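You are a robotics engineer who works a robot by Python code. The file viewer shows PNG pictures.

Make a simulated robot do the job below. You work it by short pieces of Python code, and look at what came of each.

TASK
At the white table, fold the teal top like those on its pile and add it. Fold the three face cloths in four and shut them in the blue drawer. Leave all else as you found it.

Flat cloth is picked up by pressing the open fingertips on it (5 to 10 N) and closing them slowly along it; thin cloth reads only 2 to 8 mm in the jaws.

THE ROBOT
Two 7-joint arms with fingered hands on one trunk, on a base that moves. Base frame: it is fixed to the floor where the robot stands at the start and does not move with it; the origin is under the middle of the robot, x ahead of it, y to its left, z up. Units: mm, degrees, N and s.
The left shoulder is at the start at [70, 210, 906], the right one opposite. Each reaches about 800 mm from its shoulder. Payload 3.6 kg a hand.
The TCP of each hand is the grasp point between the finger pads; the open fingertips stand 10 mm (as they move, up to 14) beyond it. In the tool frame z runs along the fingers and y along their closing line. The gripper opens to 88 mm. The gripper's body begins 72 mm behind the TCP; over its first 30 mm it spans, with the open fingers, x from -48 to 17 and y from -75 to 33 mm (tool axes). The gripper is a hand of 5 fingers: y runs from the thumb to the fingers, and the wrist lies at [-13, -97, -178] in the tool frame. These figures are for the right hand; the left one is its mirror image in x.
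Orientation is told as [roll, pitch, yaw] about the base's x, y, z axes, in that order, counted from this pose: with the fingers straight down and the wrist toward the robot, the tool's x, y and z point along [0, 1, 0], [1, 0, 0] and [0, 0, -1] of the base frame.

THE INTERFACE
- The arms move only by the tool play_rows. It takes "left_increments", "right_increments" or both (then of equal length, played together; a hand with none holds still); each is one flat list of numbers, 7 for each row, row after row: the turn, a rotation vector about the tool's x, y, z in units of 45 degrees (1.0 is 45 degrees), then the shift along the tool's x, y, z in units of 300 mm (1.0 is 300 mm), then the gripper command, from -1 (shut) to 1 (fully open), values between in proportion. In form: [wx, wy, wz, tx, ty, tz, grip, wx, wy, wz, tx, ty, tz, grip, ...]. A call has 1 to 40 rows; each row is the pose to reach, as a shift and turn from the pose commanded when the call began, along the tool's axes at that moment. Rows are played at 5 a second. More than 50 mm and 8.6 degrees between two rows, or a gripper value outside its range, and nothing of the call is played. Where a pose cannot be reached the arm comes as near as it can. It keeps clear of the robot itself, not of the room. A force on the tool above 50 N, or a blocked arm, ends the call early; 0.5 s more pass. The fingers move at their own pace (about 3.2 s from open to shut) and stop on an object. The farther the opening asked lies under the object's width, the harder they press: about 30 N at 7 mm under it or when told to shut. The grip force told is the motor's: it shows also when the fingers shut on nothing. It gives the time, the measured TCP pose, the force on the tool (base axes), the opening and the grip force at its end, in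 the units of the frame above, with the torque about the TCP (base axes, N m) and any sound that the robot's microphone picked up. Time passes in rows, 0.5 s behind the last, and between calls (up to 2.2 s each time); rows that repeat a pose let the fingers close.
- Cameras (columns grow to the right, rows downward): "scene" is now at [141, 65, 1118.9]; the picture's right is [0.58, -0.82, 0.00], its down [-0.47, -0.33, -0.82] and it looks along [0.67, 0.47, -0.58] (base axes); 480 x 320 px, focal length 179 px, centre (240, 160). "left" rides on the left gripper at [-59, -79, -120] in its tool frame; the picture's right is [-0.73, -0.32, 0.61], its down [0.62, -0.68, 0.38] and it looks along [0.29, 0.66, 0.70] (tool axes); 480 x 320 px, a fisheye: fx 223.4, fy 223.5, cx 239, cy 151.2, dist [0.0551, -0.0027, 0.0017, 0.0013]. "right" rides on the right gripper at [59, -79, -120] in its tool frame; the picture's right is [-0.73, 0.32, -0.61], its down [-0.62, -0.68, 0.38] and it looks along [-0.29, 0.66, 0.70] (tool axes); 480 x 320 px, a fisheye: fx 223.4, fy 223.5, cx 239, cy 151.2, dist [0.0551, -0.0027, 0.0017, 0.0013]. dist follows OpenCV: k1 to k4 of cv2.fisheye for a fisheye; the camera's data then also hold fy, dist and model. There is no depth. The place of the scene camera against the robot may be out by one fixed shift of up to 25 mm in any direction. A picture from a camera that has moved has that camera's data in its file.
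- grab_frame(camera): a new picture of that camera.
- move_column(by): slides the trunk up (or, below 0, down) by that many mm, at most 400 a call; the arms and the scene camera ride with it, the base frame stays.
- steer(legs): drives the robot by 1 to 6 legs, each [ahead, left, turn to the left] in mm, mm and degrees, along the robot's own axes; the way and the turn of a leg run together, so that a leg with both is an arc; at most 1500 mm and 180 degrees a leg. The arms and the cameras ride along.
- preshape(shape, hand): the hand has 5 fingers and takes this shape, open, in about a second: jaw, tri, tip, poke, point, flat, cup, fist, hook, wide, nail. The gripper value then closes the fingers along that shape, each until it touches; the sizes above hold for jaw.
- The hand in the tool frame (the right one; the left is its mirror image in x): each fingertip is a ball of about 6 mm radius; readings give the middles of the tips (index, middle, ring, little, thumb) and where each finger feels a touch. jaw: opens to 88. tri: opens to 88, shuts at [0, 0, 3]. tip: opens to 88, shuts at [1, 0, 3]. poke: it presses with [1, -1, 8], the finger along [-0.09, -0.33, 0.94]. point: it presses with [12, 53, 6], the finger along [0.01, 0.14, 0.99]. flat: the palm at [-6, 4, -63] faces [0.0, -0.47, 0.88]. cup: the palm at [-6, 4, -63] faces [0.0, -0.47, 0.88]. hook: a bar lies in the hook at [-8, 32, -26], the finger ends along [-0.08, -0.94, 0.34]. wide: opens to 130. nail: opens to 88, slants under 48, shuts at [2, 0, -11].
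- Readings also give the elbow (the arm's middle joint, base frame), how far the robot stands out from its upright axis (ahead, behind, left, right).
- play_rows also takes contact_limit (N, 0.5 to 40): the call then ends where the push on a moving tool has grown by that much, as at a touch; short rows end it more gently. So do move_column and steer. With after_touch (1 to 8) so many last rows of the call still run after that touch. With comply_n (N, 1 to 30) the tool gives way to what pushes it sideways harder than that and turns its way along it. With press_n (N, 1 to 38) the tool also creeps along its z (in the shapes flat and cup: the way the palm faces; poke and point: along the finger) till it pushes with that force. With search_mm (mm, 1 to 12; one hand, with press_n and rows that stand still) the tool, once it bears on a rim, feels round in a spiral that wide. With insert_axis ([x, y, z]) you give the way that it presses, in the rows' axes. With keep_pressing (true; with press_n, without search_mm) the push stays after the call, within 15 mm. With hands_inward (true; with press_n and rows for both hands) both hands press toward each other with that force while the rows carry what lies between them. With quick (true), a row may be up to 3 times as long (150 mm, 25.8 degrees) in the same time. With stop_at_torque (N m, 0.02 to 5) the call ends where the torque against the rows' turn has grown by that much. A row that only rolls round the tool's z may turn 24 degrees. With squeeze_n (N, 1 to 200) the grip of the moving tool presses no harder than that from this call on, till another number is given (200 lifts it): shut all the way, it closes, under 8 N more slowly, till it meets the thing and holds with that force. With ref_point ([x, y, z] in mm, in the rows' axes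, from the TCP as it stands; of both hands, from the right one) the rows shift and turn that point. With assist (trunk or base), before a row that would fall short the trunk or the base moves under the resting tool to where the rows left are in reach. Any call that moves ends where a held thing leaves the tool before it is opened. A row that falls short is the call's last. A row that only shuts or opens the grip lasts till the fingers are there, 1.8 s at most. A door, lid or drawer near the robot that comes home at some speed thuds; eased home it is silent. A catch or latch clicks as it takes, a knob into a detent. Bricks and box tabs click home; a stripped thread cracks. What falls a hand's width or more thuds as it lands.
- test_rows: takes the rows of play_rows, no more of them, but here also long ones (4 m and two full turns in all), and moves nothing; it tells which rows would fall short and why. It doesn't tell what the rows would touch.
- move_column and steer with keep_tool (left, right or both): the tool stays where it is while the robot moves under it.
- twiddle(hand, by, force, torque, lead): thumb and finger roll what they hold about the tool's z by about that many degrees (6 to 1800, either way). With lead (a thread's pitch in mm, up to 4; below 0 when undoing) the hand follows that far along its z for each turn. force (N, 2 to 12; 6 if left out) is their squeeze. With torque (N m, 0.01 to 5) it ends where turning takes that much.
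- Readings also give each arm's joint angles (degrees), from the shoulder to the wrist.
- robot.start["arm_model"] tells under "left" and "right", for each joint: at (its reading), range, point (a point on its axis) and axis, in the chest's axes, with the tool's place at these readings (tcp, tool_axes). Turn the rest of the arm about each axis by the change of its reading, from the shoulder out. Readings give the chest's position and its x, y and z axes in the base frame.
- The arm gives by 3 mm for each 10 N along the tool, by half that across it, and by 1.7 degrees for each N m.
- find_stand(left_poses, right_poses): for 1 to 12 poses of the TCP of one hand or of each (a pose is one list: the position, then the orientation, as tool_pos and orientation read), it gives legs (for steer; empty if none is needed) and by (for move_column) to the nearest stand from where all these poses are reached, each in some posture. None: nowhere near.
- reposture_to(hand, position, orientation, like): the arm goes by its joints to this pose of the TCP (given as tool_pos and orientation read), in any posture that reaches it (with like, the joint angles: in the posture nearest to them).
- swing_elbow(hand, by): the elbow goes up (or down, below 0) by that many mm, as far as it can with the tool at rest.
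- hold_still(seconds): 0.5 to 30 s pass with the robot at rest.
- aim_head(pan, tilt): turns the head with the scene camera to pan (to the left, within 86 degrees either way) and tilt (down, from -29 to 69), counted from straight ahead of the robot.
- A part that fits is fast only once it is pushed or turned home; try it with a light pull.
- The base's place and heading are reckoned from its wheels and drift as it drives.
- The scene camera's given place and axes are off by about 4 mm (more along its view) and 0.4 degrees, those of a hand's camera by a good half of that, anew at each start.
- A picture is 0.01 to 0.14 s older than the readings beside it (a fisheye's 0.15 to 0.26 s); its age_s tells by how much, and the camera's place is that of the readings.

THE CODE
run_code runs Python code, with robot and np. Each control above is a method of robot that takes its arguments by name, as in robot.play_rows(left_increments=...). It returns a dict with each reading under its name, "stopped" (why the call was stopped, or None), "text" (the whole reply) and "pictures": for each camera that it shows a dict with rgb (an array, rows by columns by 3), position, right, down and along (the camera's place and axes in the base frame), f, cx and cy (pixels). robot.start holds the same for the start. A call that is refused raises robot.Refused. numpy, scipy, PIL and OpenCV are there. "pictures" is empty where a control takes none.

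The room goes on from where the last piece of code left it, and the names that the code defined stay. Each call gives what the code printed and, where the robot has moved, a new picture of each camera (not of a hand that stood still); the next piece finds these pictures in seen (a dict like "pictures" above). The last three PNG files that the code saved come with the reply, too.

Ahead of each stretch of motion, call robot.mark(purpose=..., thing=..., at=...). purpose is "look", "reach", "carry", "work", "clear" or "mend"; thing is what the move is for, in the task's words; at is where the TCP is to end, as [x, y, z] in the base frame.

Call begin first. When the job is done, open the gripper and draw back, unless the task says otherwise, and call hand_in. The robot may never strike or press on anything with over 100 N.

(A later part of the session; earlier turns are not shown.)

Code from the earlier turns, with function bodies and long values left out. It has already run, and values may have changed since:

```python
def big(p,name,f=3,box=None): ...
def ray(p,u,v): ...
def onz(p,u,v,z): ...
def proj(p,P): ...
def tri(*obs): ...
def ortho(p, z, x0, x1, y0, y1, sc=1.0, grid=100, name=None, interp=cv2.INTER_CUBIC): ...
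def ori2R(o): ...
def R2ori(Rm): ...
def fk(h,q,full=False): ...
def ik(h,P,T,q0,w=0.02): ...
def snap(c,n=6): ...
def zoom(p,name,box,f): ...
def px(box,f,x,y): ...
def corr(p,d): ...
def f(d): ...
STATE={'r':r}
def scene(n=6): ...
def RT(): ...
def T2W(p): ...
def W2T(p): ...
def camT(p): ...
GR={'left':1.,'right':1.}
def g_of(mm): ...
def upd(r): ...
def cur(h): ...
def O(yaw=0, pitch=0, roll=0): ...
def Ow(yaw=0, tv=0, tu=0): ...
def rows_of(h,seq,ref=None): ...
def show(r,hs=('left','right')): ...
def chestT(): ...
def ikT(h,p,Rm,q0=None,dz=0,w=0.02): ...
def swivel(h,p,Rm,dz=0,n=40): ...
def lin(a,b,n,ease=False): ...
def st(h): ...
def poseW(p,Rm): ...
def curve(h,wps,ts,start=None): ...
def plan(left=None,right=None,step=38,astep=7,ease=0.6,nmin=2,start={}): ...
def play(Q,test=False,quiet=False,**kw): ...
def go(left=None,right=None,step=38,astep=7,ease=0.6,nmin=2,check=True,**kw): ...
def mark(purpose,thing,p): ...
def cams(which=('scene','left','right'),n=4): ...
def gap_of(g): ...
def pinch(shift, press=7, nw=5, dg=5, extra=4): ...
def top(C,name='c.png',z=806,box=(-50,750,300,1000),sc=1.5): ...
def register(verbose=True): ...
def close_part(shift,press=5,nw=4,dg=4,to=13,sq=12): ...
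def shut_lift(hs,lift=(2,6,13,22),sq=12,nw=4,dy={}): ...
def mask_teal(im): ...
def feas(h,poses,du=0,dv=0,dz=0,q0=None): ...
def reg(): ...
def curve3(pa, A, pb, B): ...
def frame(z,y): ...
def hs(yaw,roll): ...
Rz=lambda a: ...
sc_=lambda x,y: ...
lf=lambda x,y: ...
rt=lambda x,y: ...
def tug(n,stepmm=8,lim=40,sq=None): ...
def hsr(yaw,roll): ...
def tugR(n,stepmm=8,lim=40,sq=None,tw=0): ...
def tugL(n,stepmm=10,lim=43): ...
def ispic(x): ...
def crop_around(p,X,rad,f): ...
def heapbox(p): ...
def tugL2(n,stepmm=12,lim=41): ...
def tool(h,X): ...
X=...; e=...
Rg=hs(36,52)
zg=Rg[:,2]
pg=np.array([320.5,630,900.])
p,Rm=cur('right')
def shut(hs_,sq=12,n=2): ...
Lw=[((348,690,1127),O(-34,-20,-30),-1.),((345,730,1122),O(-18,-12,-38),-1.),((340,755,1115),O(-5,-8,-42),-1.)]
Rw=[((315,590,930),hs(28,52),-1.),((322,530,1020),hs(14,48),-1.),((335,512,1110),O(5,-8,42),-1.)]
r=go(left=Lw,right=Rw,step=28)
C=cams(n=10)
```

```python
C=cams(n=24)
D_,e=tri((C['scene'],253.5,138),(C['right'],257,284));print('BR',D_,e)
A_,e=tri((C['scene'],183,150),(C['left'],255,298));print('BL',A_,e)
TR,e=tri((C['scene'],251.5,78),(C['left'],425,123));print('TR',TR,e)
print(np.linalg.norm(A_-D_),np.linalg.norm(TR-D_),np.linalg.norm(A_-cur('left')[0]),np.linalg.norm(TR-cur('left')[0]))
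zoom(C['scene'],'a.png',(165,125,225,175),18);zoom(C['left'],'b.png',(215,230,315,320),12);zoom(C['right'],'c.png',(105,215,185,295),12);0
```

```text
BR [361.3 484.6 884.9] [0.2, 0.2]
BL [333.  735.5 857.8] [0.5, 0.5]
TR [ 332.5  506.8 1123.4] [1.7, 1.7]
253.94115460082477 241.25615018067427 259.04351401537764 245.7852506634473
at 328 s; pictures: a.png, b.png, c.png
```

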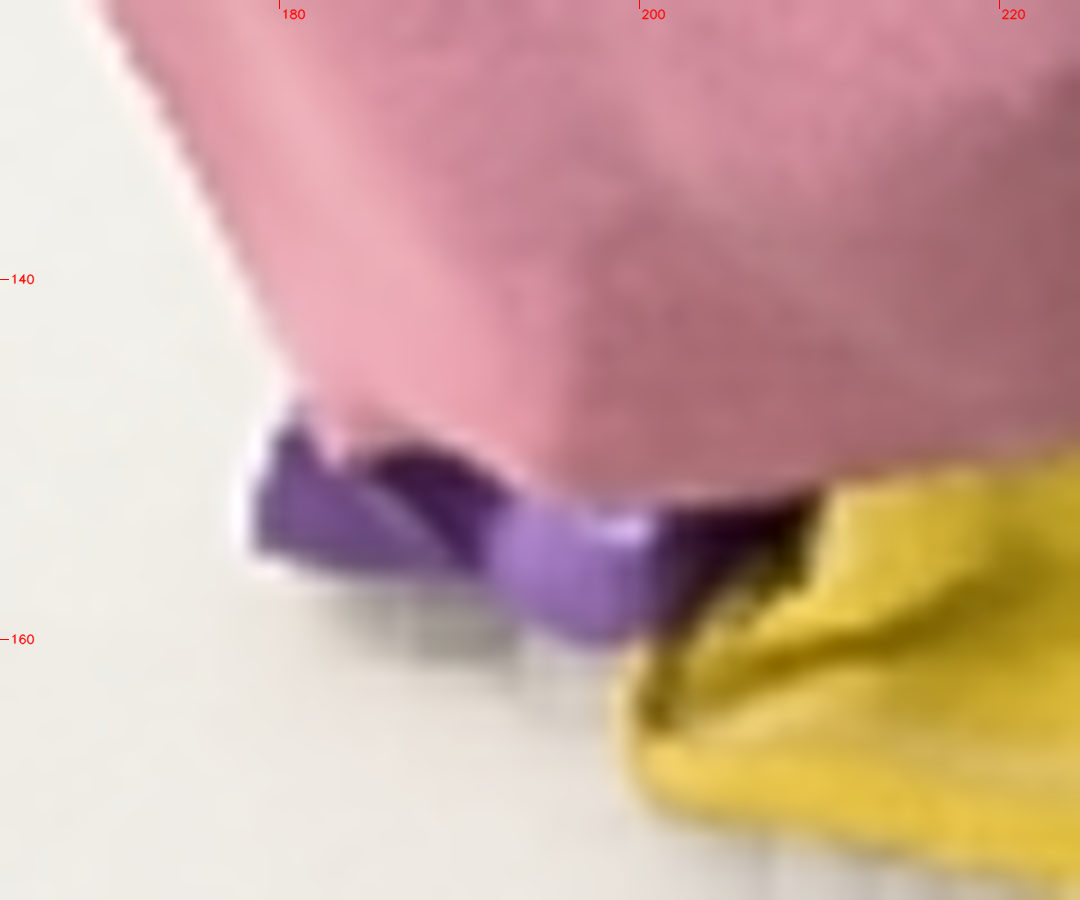

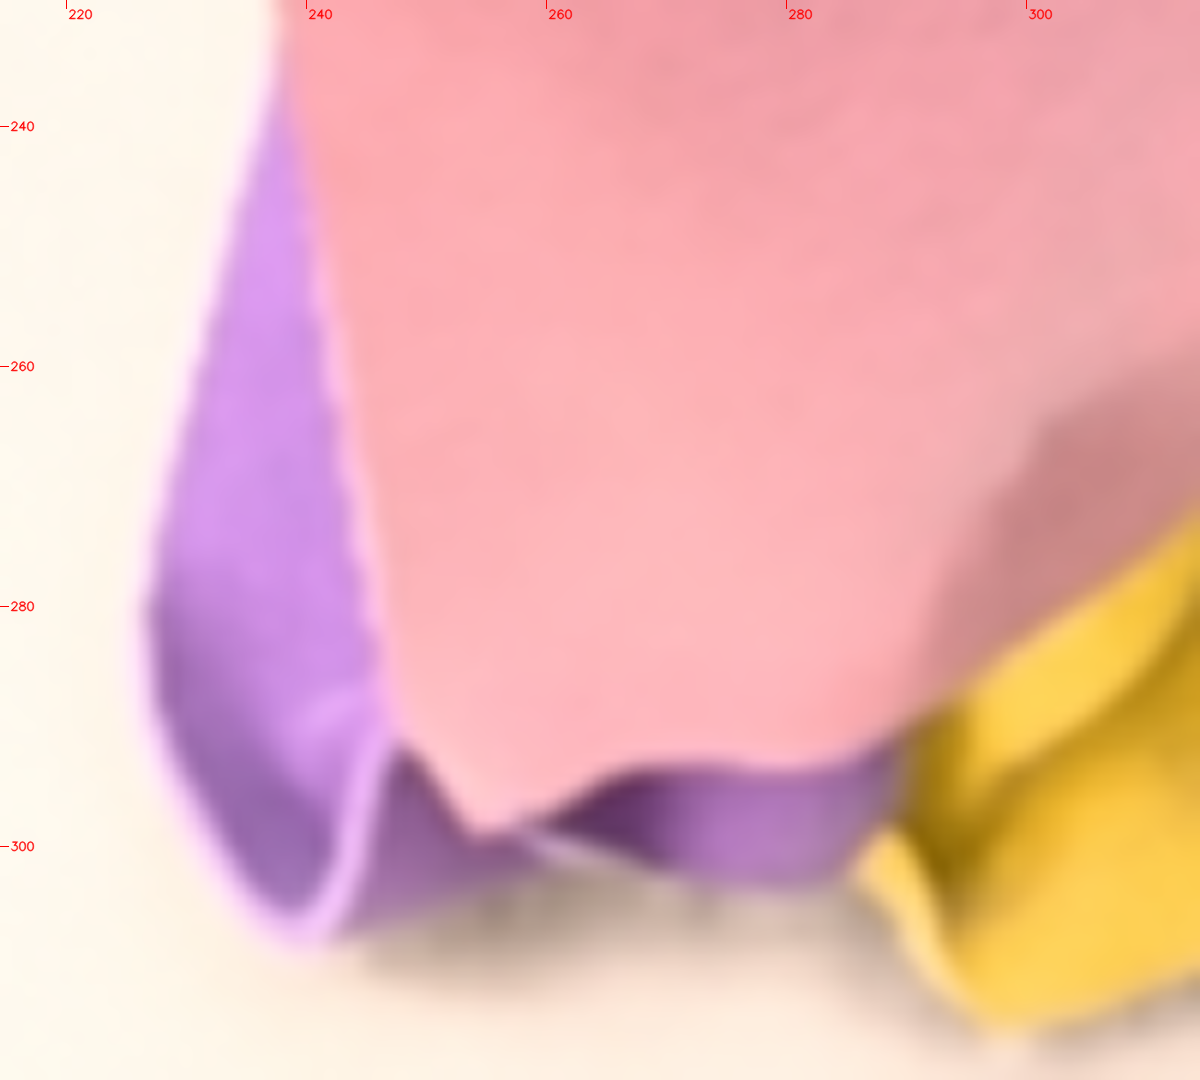

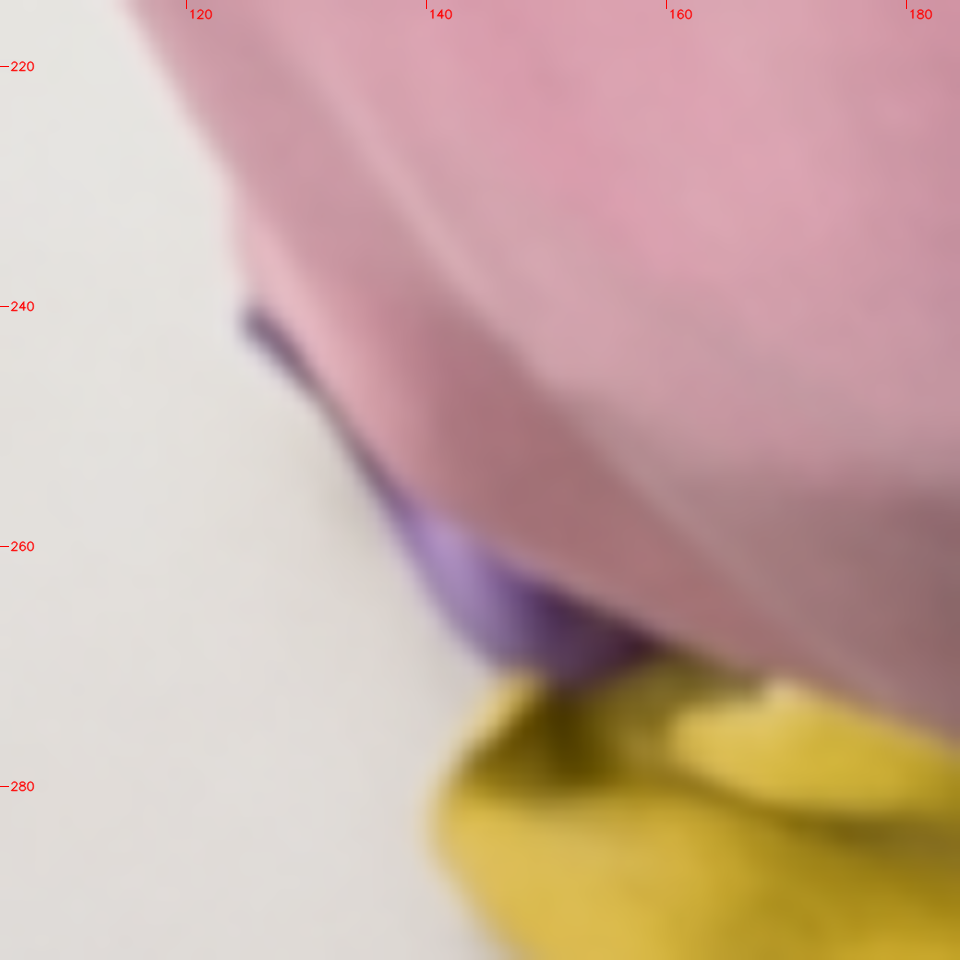

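```python
RLh=O(-5,-8,-42);RRh=O(5,-8,42)
mark('carry','pink face cloth (to the front of the table)',(45,760,1115))
r=go(left=[((320,742,1115),RLh,-1.)],right=[((320,514,1096),RRh,-1.)],step=20)
r=upd(robot.steer(legs=[[-195,48,1.2]]));show(r)
reg()
C=cams(n=6)
zoom(C['scene'],'a.png',(100,20,380,220),5);zoom(C['left'],'c.png',(140,80,480,320),4);0
```

```text
TEST 2 ['every row is in reach']
l [ 320.4  743.9 1115. ] [-42.   -8.1  -5. ] F [-3.7 -3.3  2. ] gap 0.0 30.4 q [120, 77, -116, 119, 99, -30, 47]
r [ 321.2  512.5 1097.2] [42.  -8.2  4.9] F [ 0.1  2.5 -1.2] gap 0.0 13.3 q [130, 41, -134, 122, 35, -18, 134]
t 329.1 chest z 1185.7 left joints allow a turn about the tool's z of: [0.0, -120.0] | right joints allow a turn about the tool's z of: [140.0, -130.0]
l [ 120.5  803.7 1115.5] [-42.   -8.2  -4. ] F [-3.7 -4.2  1.8] gap 0.0 29.5 q [120, 77, -116, 119, 99, -30, 47]
r [ 125.1  572.7 1097.7] [42.  -8.3  6. ] F [ 1.1  2.4 -1.5] gap 0.0 13.0 q [130, 41, -134, 122, 34, -18, 134]
t 331.2 chest z 1185.7 
{'front': (38, np.float64(-0.4)), 'back': (16, np.float64(8.3)), 'left': (29, np.float64(-1.4)), 'right': (34, np.float64(5.2))}
shift [-3.8 -0.4] -0.48
chest [-384.   602.5 1185.7]
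at 333 s; pictures: scene, right, left, a.png, c.png
```

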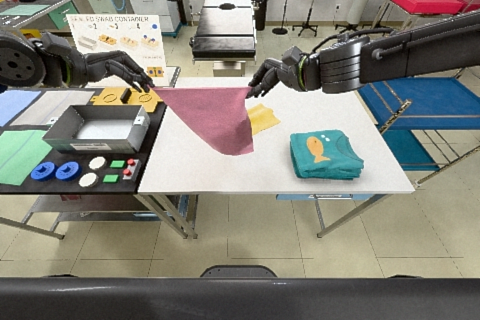

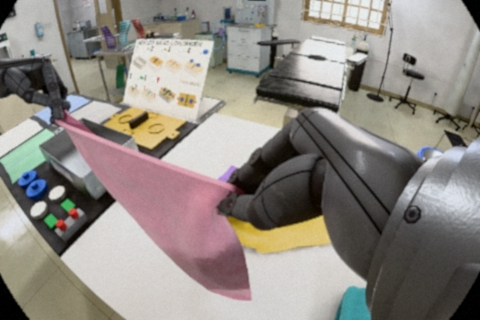

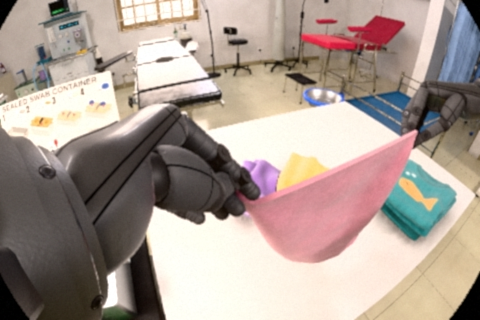

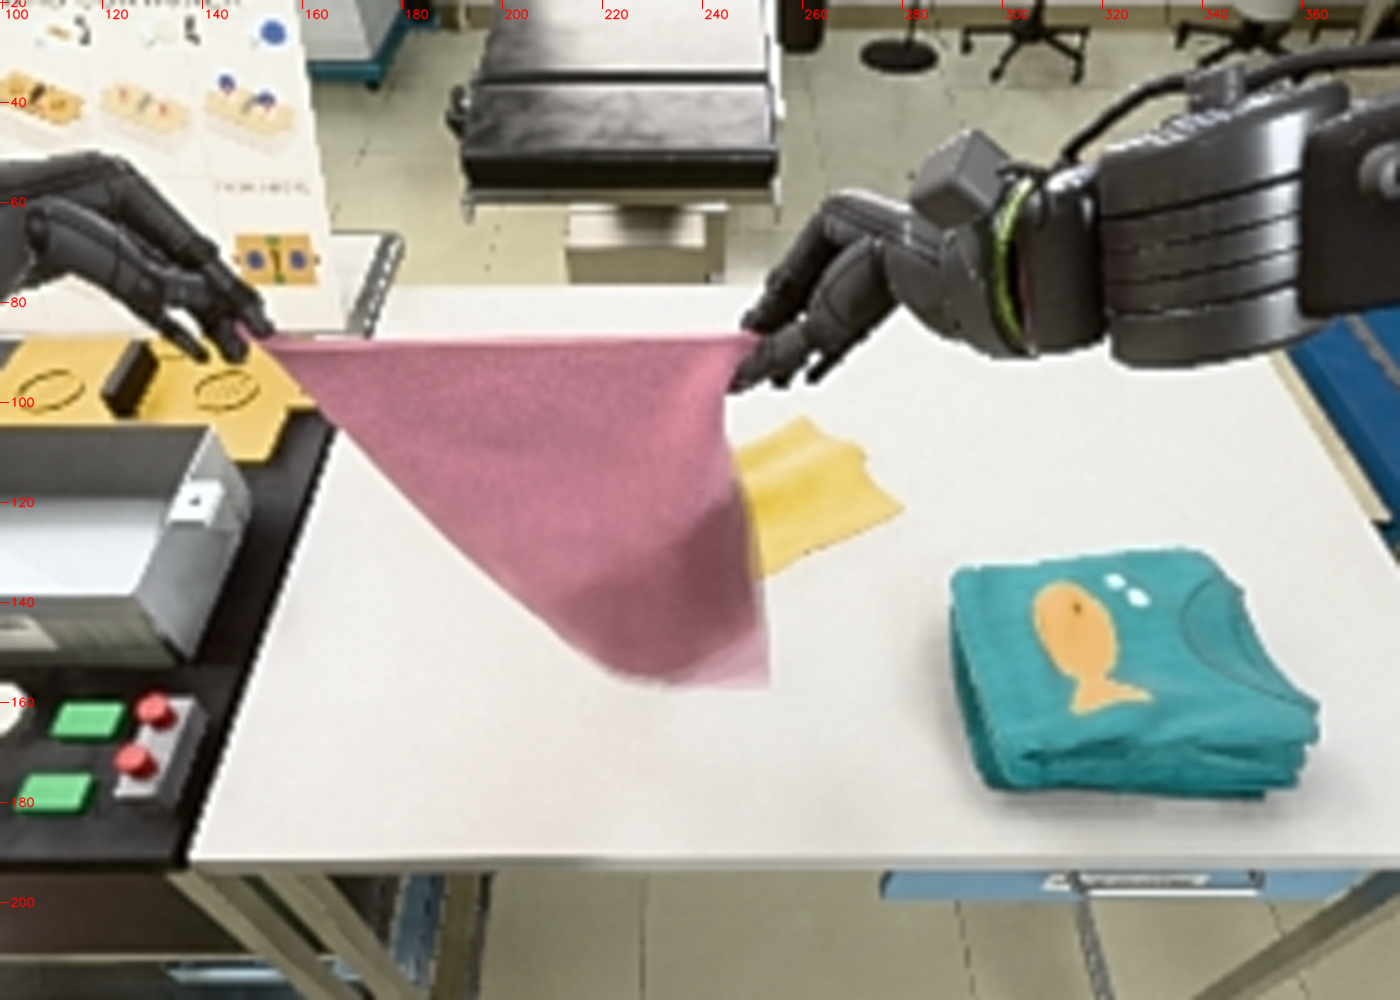

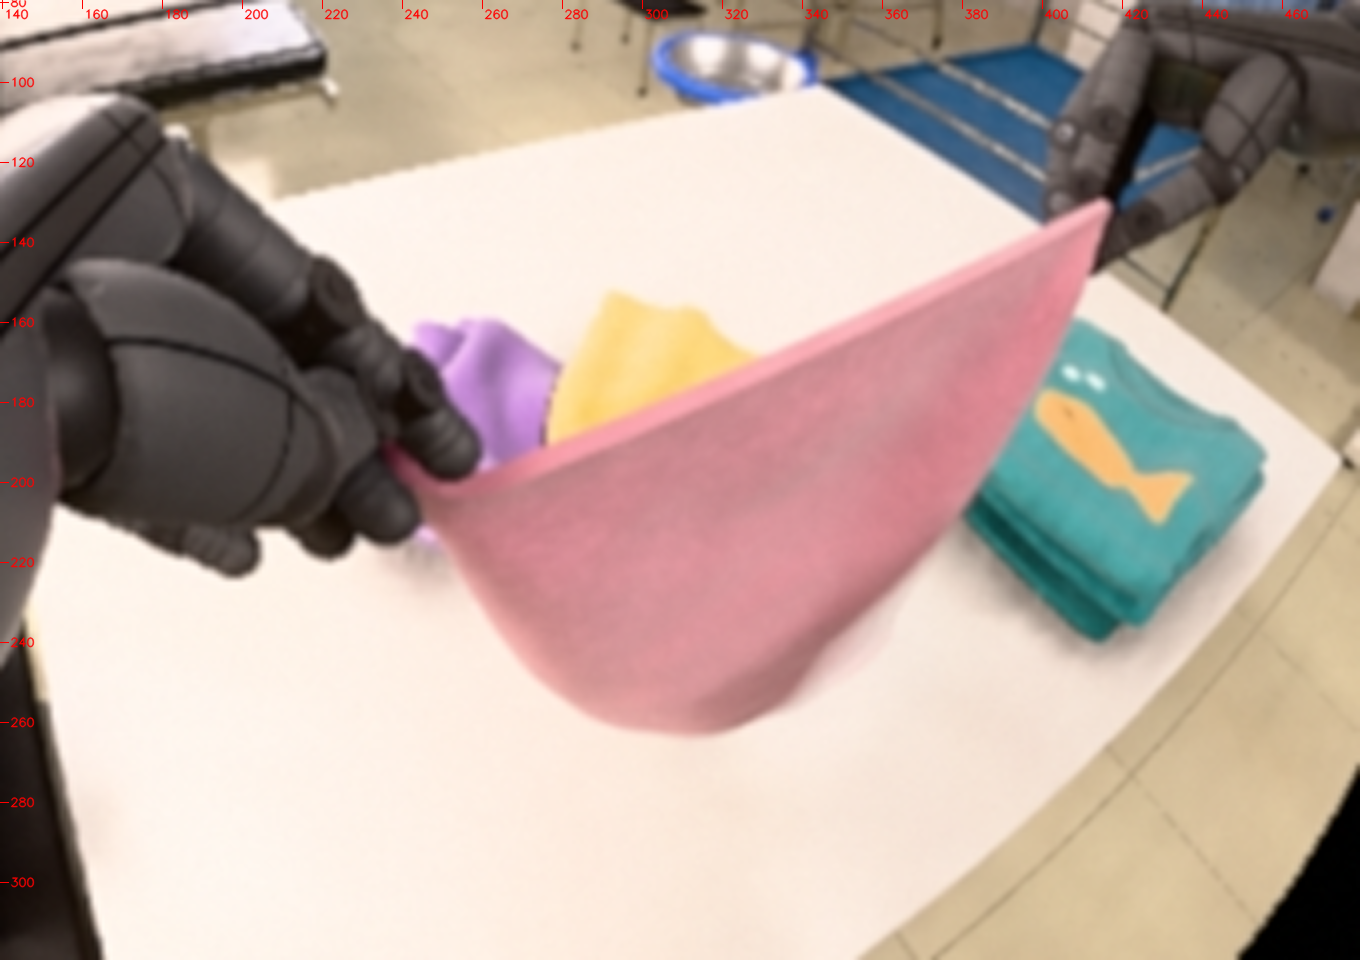

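```python
show(STATE['r'])
print('yellow corner',onz(C['scene'],280,121,804),onz(C['scene'],260,103,810))
zoom(C['right'],'b.png',(100,100,400,320),4)
top(C,'a.png',z=810,box=(-50,650,300,950),sc=1.6)
ortho(C['left'],815,-50,650,300,950,1.6,grid=50,name='c.png');0
```

```text
l [ 117.6  805.1 1115.5] [-42.   -8.2  -3.5] F [-3.6 -4.2  1.8] gap 0.0 29.5 q [120, 77, -116, 119, 99, -30, 47]
r [ 124.1  574.1 1097.7] [42.  -8.3  6.5] F [ 1.1  2.4 -1.5] gap 0.0 13.0 q [130, 41, -134, 122, 34, -18, 134]
t 331.2 chest z 1185.7 
yellow corner [343.  415.8 804. ] [461.2 498.8 810. ]
at 333 s; pictures: b.png, a.png, c.png
```

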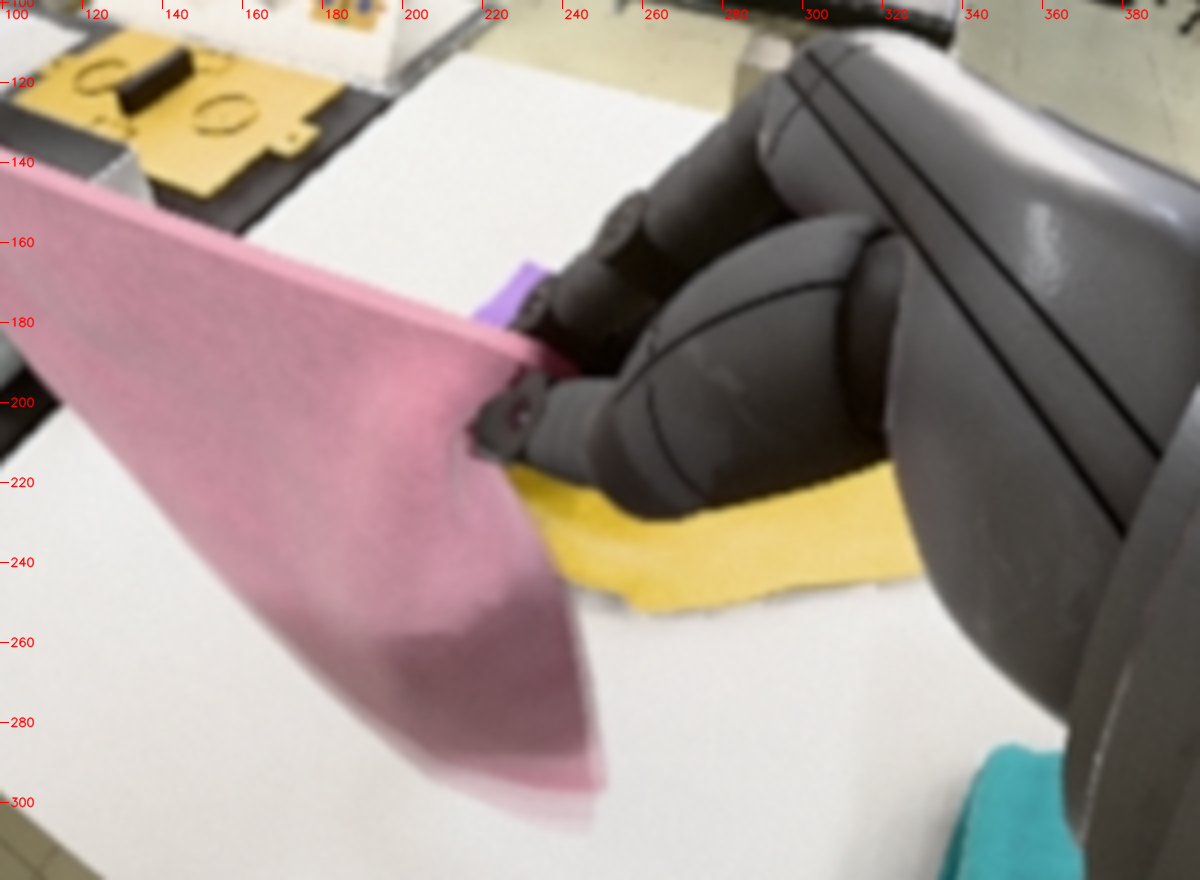

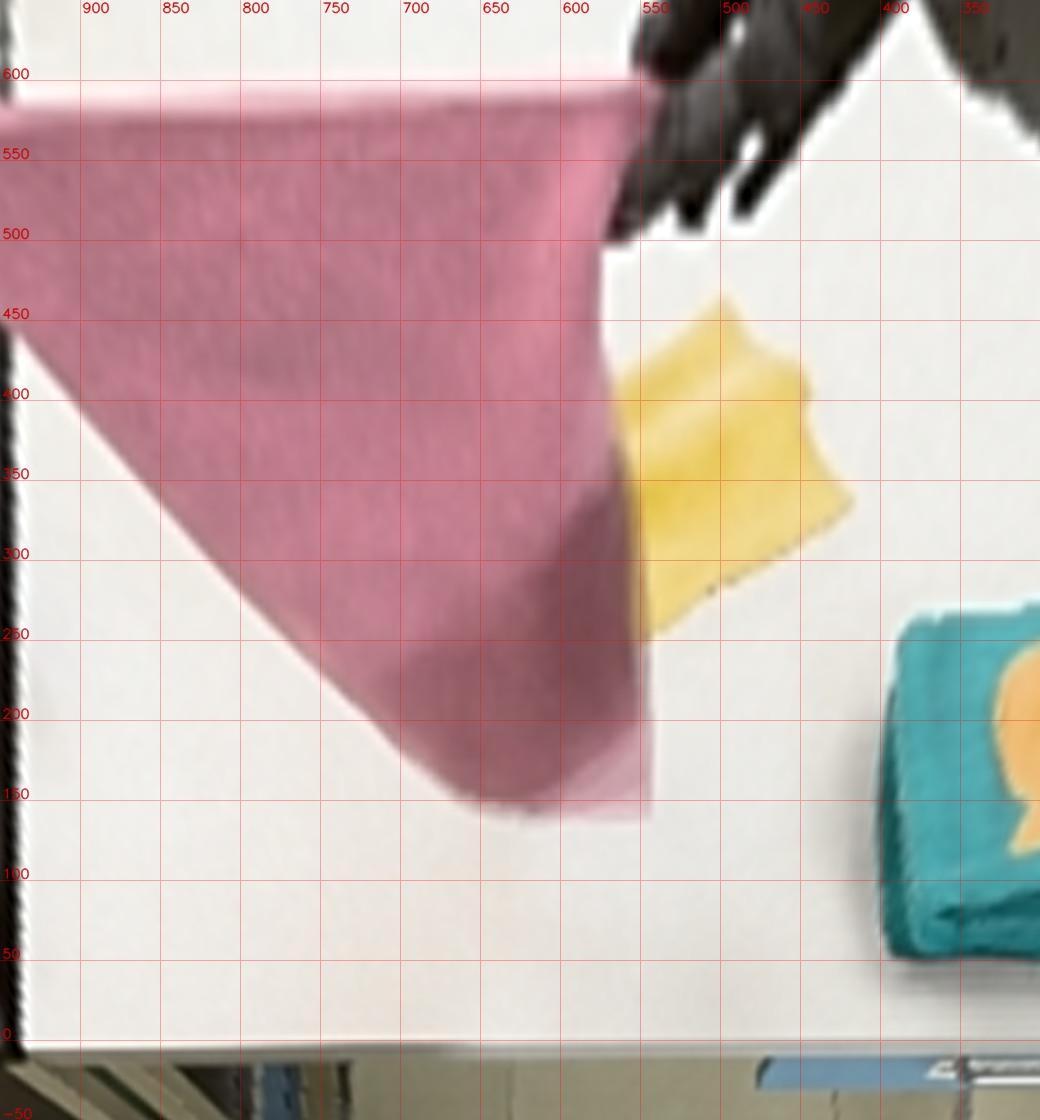

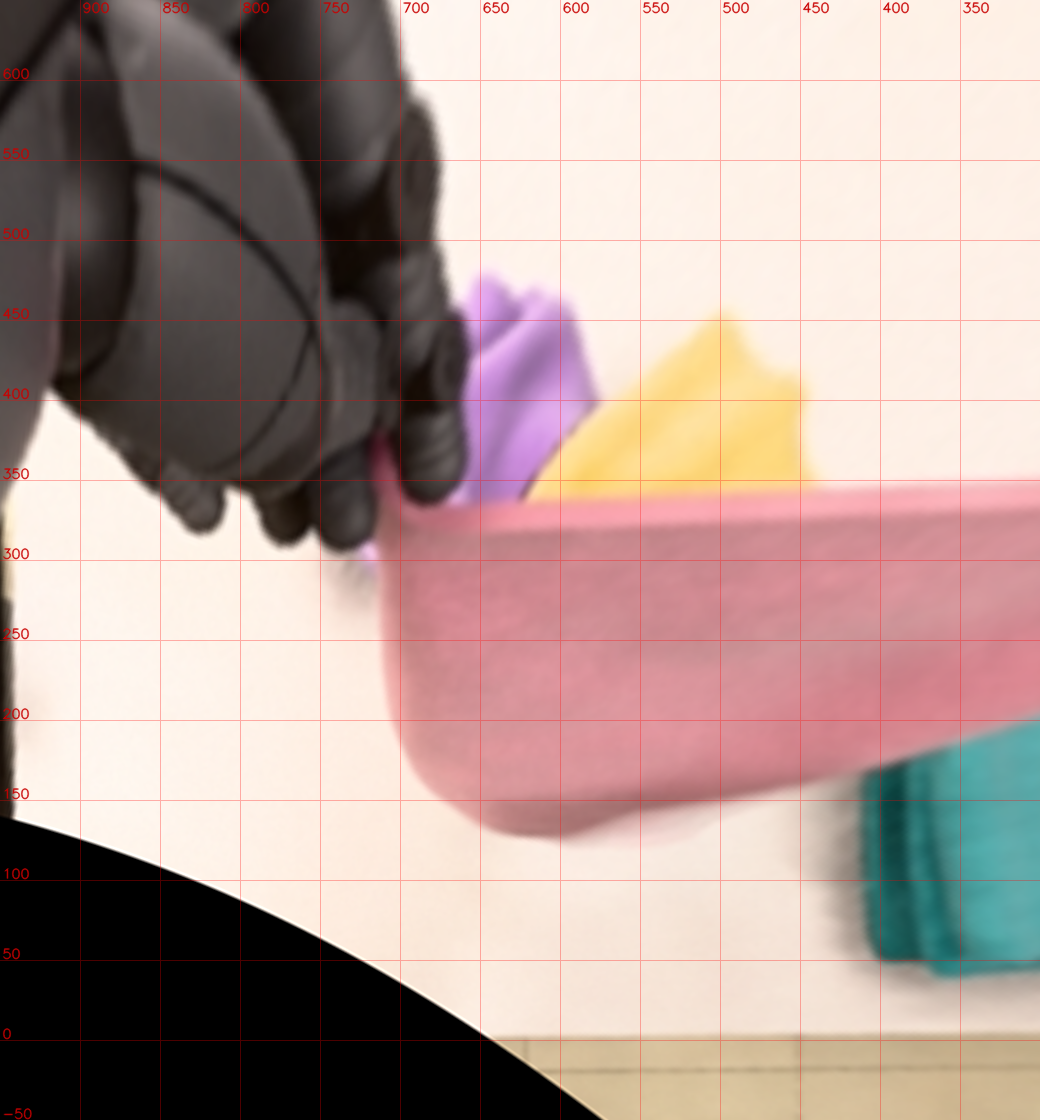

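```python
RLh=O(-4,0,-42);RRh=O(4,0,42)
Lw=[((25,792,1100),RLh,-1.)];Rw=[((25,563,1082),RRh,-1.)]
print(feas('left',[w[:2] for w in Lw]),feas('right',[w[:2] for w in Rw]))
r=go(left=Lw,right=Rw,step=24)
RLh=O(-4,-4,-38);RRh=O(4,-4,38)
mark('work','pink face cloth (fold in half)',(190,760,1072))
r=go(left=[((190,760,1075),RLh,-1.)],right=[((190,531,1055),RRh,-1.)],step=24)
r=upd(robot.hold_still(seconds=0.6))
C=cams(n=8)
zoom(C['scene'],'a.png',(130,60,330,200),6);zoom(C['right'],'b.png',(60,140,340,320),4);zoom(C['left'],'c.png',(180,140,440,320),5);0
```

```text
[(0, 0, 135, 8)] [(0, 0, 140, 3)]
TEST 5 ['every row is in reach']
l [  27.1  791.  1099.1] [-42.   0.  -4.] F [-3.5 -3.   2.2] gap 0.0 30.4 q [124, 89, -115, 136, 94, -42, 59]
r [  26.6  562.6 1080.9] [42.   0.   3.8] F [ 1.   1.7 -1.1] gap 0.0 13.3 q [127, 53, -126, 141, 48, -34, 126]
t 336.9 chest z 1185.7 left joints allow a turn about the tool's z of: [20.0, -120.0] | right joints allow a turn about the tool's z of: [140.0, -360.0]
TEST 8 ['every row is in reach']
l [ 189.4  760.  1074.8] [-38.1  -3.8  -4.2] F [-3.2 -3.1  1.7] gap 0.0 29.7 q [113, 58, -116, 105, 98, -26, 51]
r [ 190.5  531.6 1055.2] [38.2 -3.9  4.4] F [ 0.8  1.6 -1.2] gap 0.0 13.8 q [116, 44, -124, 106, 72, -19, 87]
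t 339.2 chest z 1185.7 left joints allow a turn about the tool's z of: [10.0, -110.0] | right joints allow a turn about the tool's z of: [110.0, -110.0]
at 341 s; pictures: scene, right, left, a.png, b.png, c.png
```

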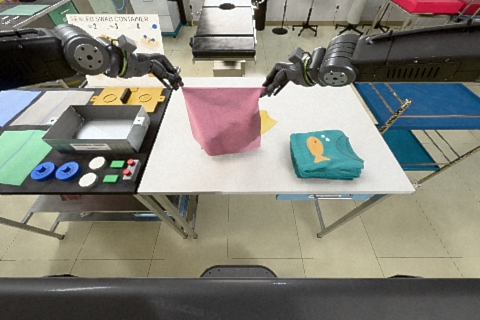

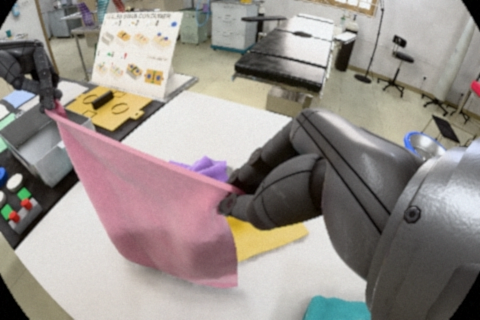

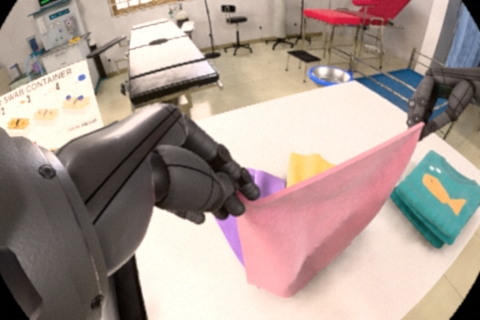

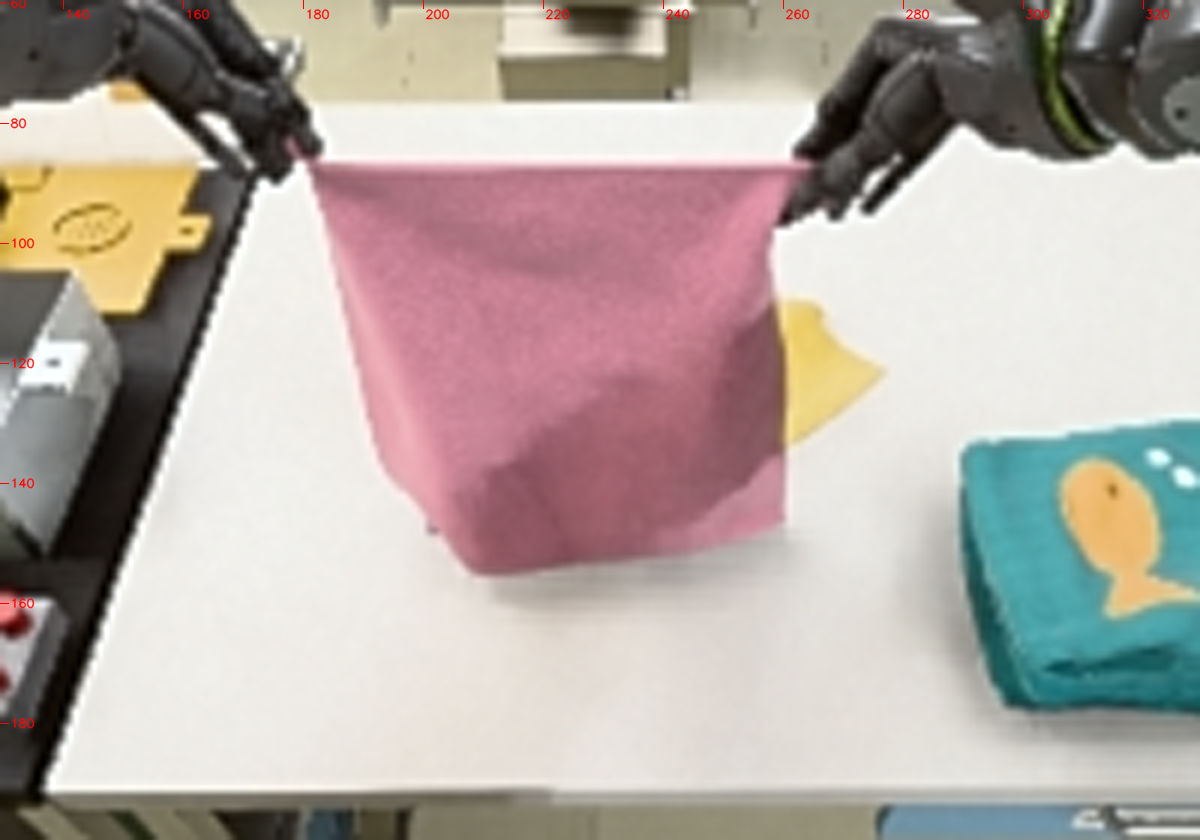

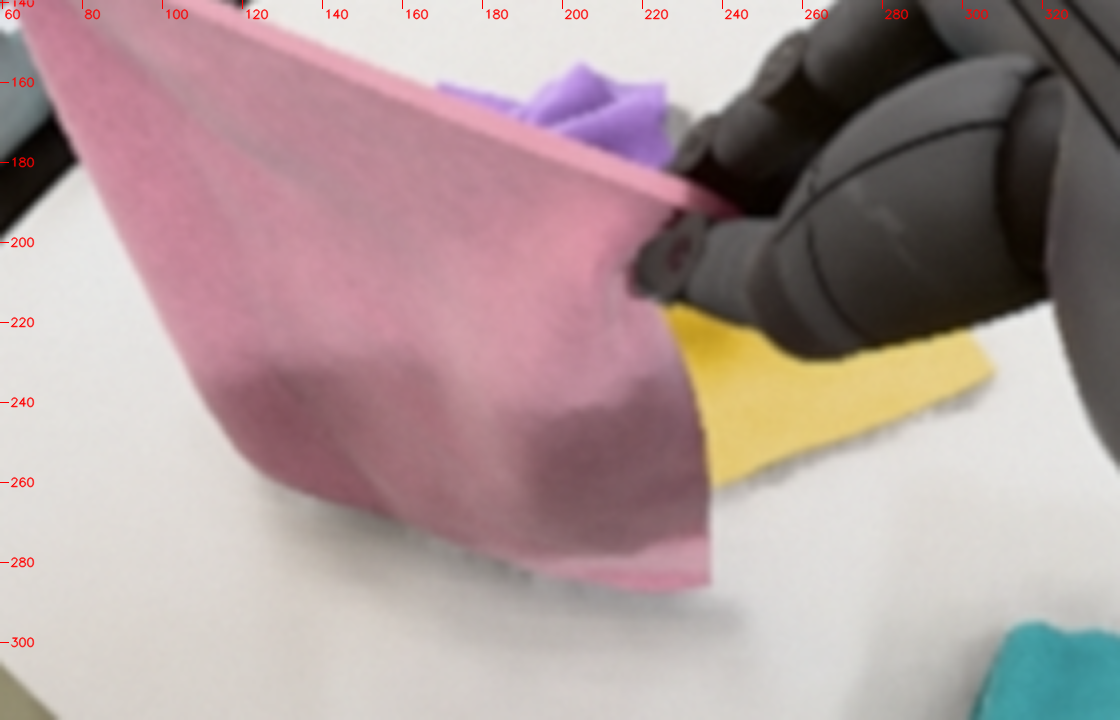

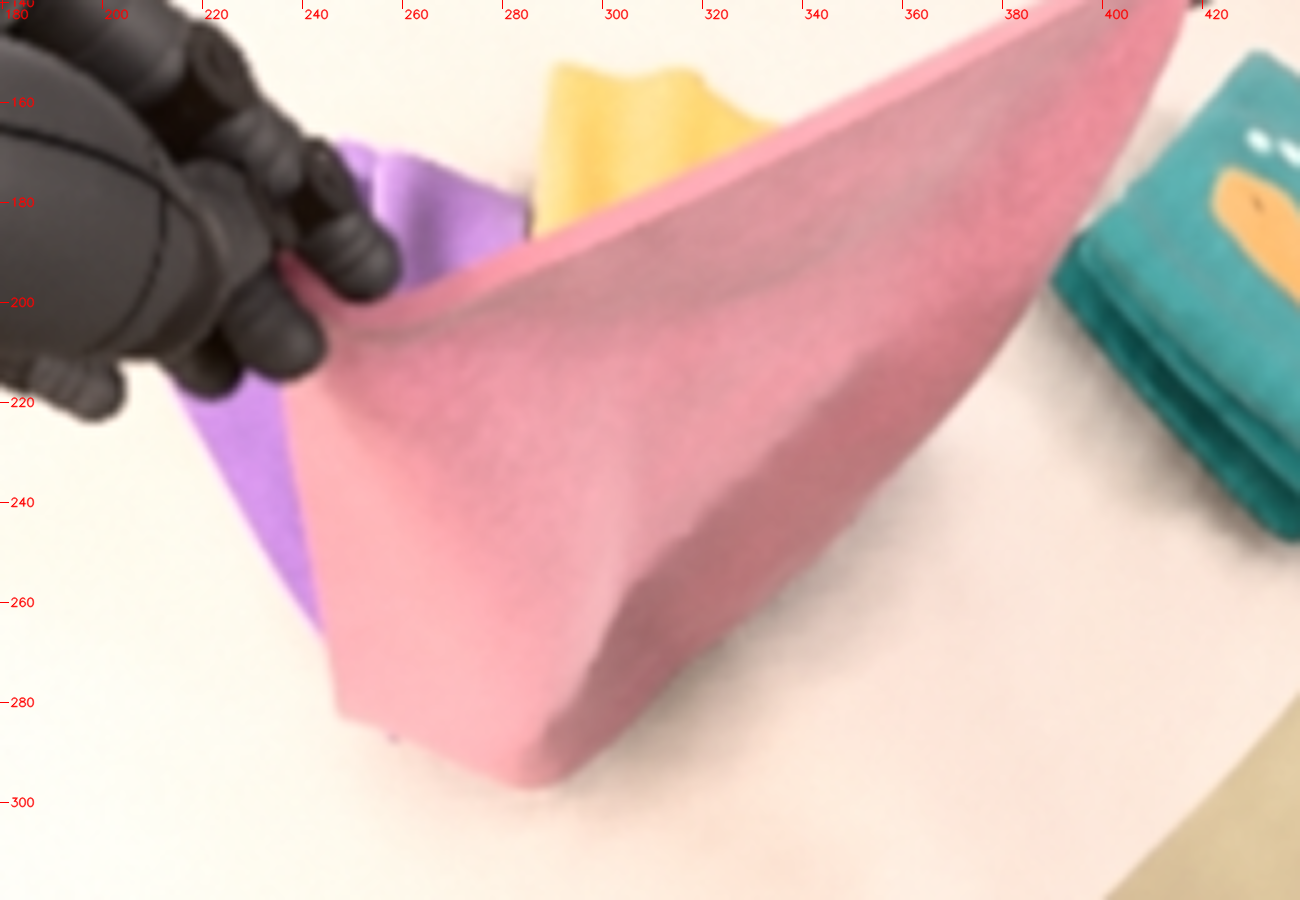

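```python
print('A',tri((C['scene'],193,137.5),(C['left'],247,282.5)))
print('link',tri((C['scene'],201,147.5),(C['left'],258.5,287)))
print('bulge',tri((C['scene'],209,155),(C['left'],287,297)))
print('D',tri((C['scene'],260,146.5),(C['right'],237,285)))
for x in curve3(C['right'],[(130,261),(160,271),(190,282),(220,287)],C['scene'],[(208,155),(220,154.5),(240,152),(260,146.5)]): print(x)
```

```text
A (array([181.7, 766.3, 869.7]), [0.7, 0.7])
link (array([180.4, 747.3, 813.2]), [1.2, 1.2])
bulge (array([144.8, 712.7, 811.8]), [1.4, 1.4])
D (array([194.3, 515.1, 805.8]), [1.0, 1.0])
(array([144.4, 690.9, 815.9]), 0.2)
(array([158.5, 640.4, 804.9]), 0.2)
(array([165.5, 585.1, 810.1]), 0.1)
(array([178.4, 538.2, 814.9]), 0.1)
at 341 s; pictures: none, as the robot has not moved
```

```python
def pair(path,vL,vR,dzR=0,duR=0,g=-1.):
    Lw=[];Rw=[]
    for u,z,roll,pitch,k in path:
        Lw.append(((u,vL,z),O(-4,pitch,-roll),g));Rw.append(((u+duR*(1-k),vR,z+dzR*k),O(4,pitch,roll),g))
    return Lw,Rw
path=[(196,1078,38,-4,1),(160,1044,35,-2,1),(110,992,30,0,1),(62,940,25,0,1),(30,902,22,0,1)]
Lw,Rw=pair(path,743,513,dzR=-11)
print(feas('left',[w[:2] for w in Lw]),feas('right',[w[:2] for w in Rw]))
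mark('work','pink face cloth (fold in half)',(180,745,825))
r=go(left=Lw,right=Rw,step=24)
C=cams(n=6)
top(C,'a.png',z=804,box=(-50,520,380,880),sc=2);zoom(C['right'],'b.png',(60,80,380,320),4);zoom(C['left'],'c.png',(140,80,460,320),4);0
```

```text
[(0, 0, 103, 30), (0, 0, 111, 28), (0, 0, 122, 21), (0, 0, 131, 12), (0, 0, 135, 8)] [(0, 0, 104, 22), (0, 0, 112, 24), (0, 0, 122, 21), (0, 0, 130, 13), (0, 0, 134, 9)]
TEST 12 ['every row is in reach']
l [ 30.3 743.4 902.5] [-21.8   0.   -3.8] F [-0.5 -2.6  1.8] gap 0.0 29.6 q [93, 64, -122, 136, 26, -45, 103]
r [ 28.9 513.7 891.2] [22.1  0.1  3.9] F [ 1.   2.1 -1.2] gap 0.0 12.3 q [90, 52, -122, 134, 21, -52, 114]
t 344.1 chest z 1186.2 left joints allow a turn about the tool's z of: [360.0, -130.0] | right joints allow a turn about the tool's z of: [90.0, -360.0]
at 344 s; pictures: scene, right, left, a.png, b.png, c.png
```

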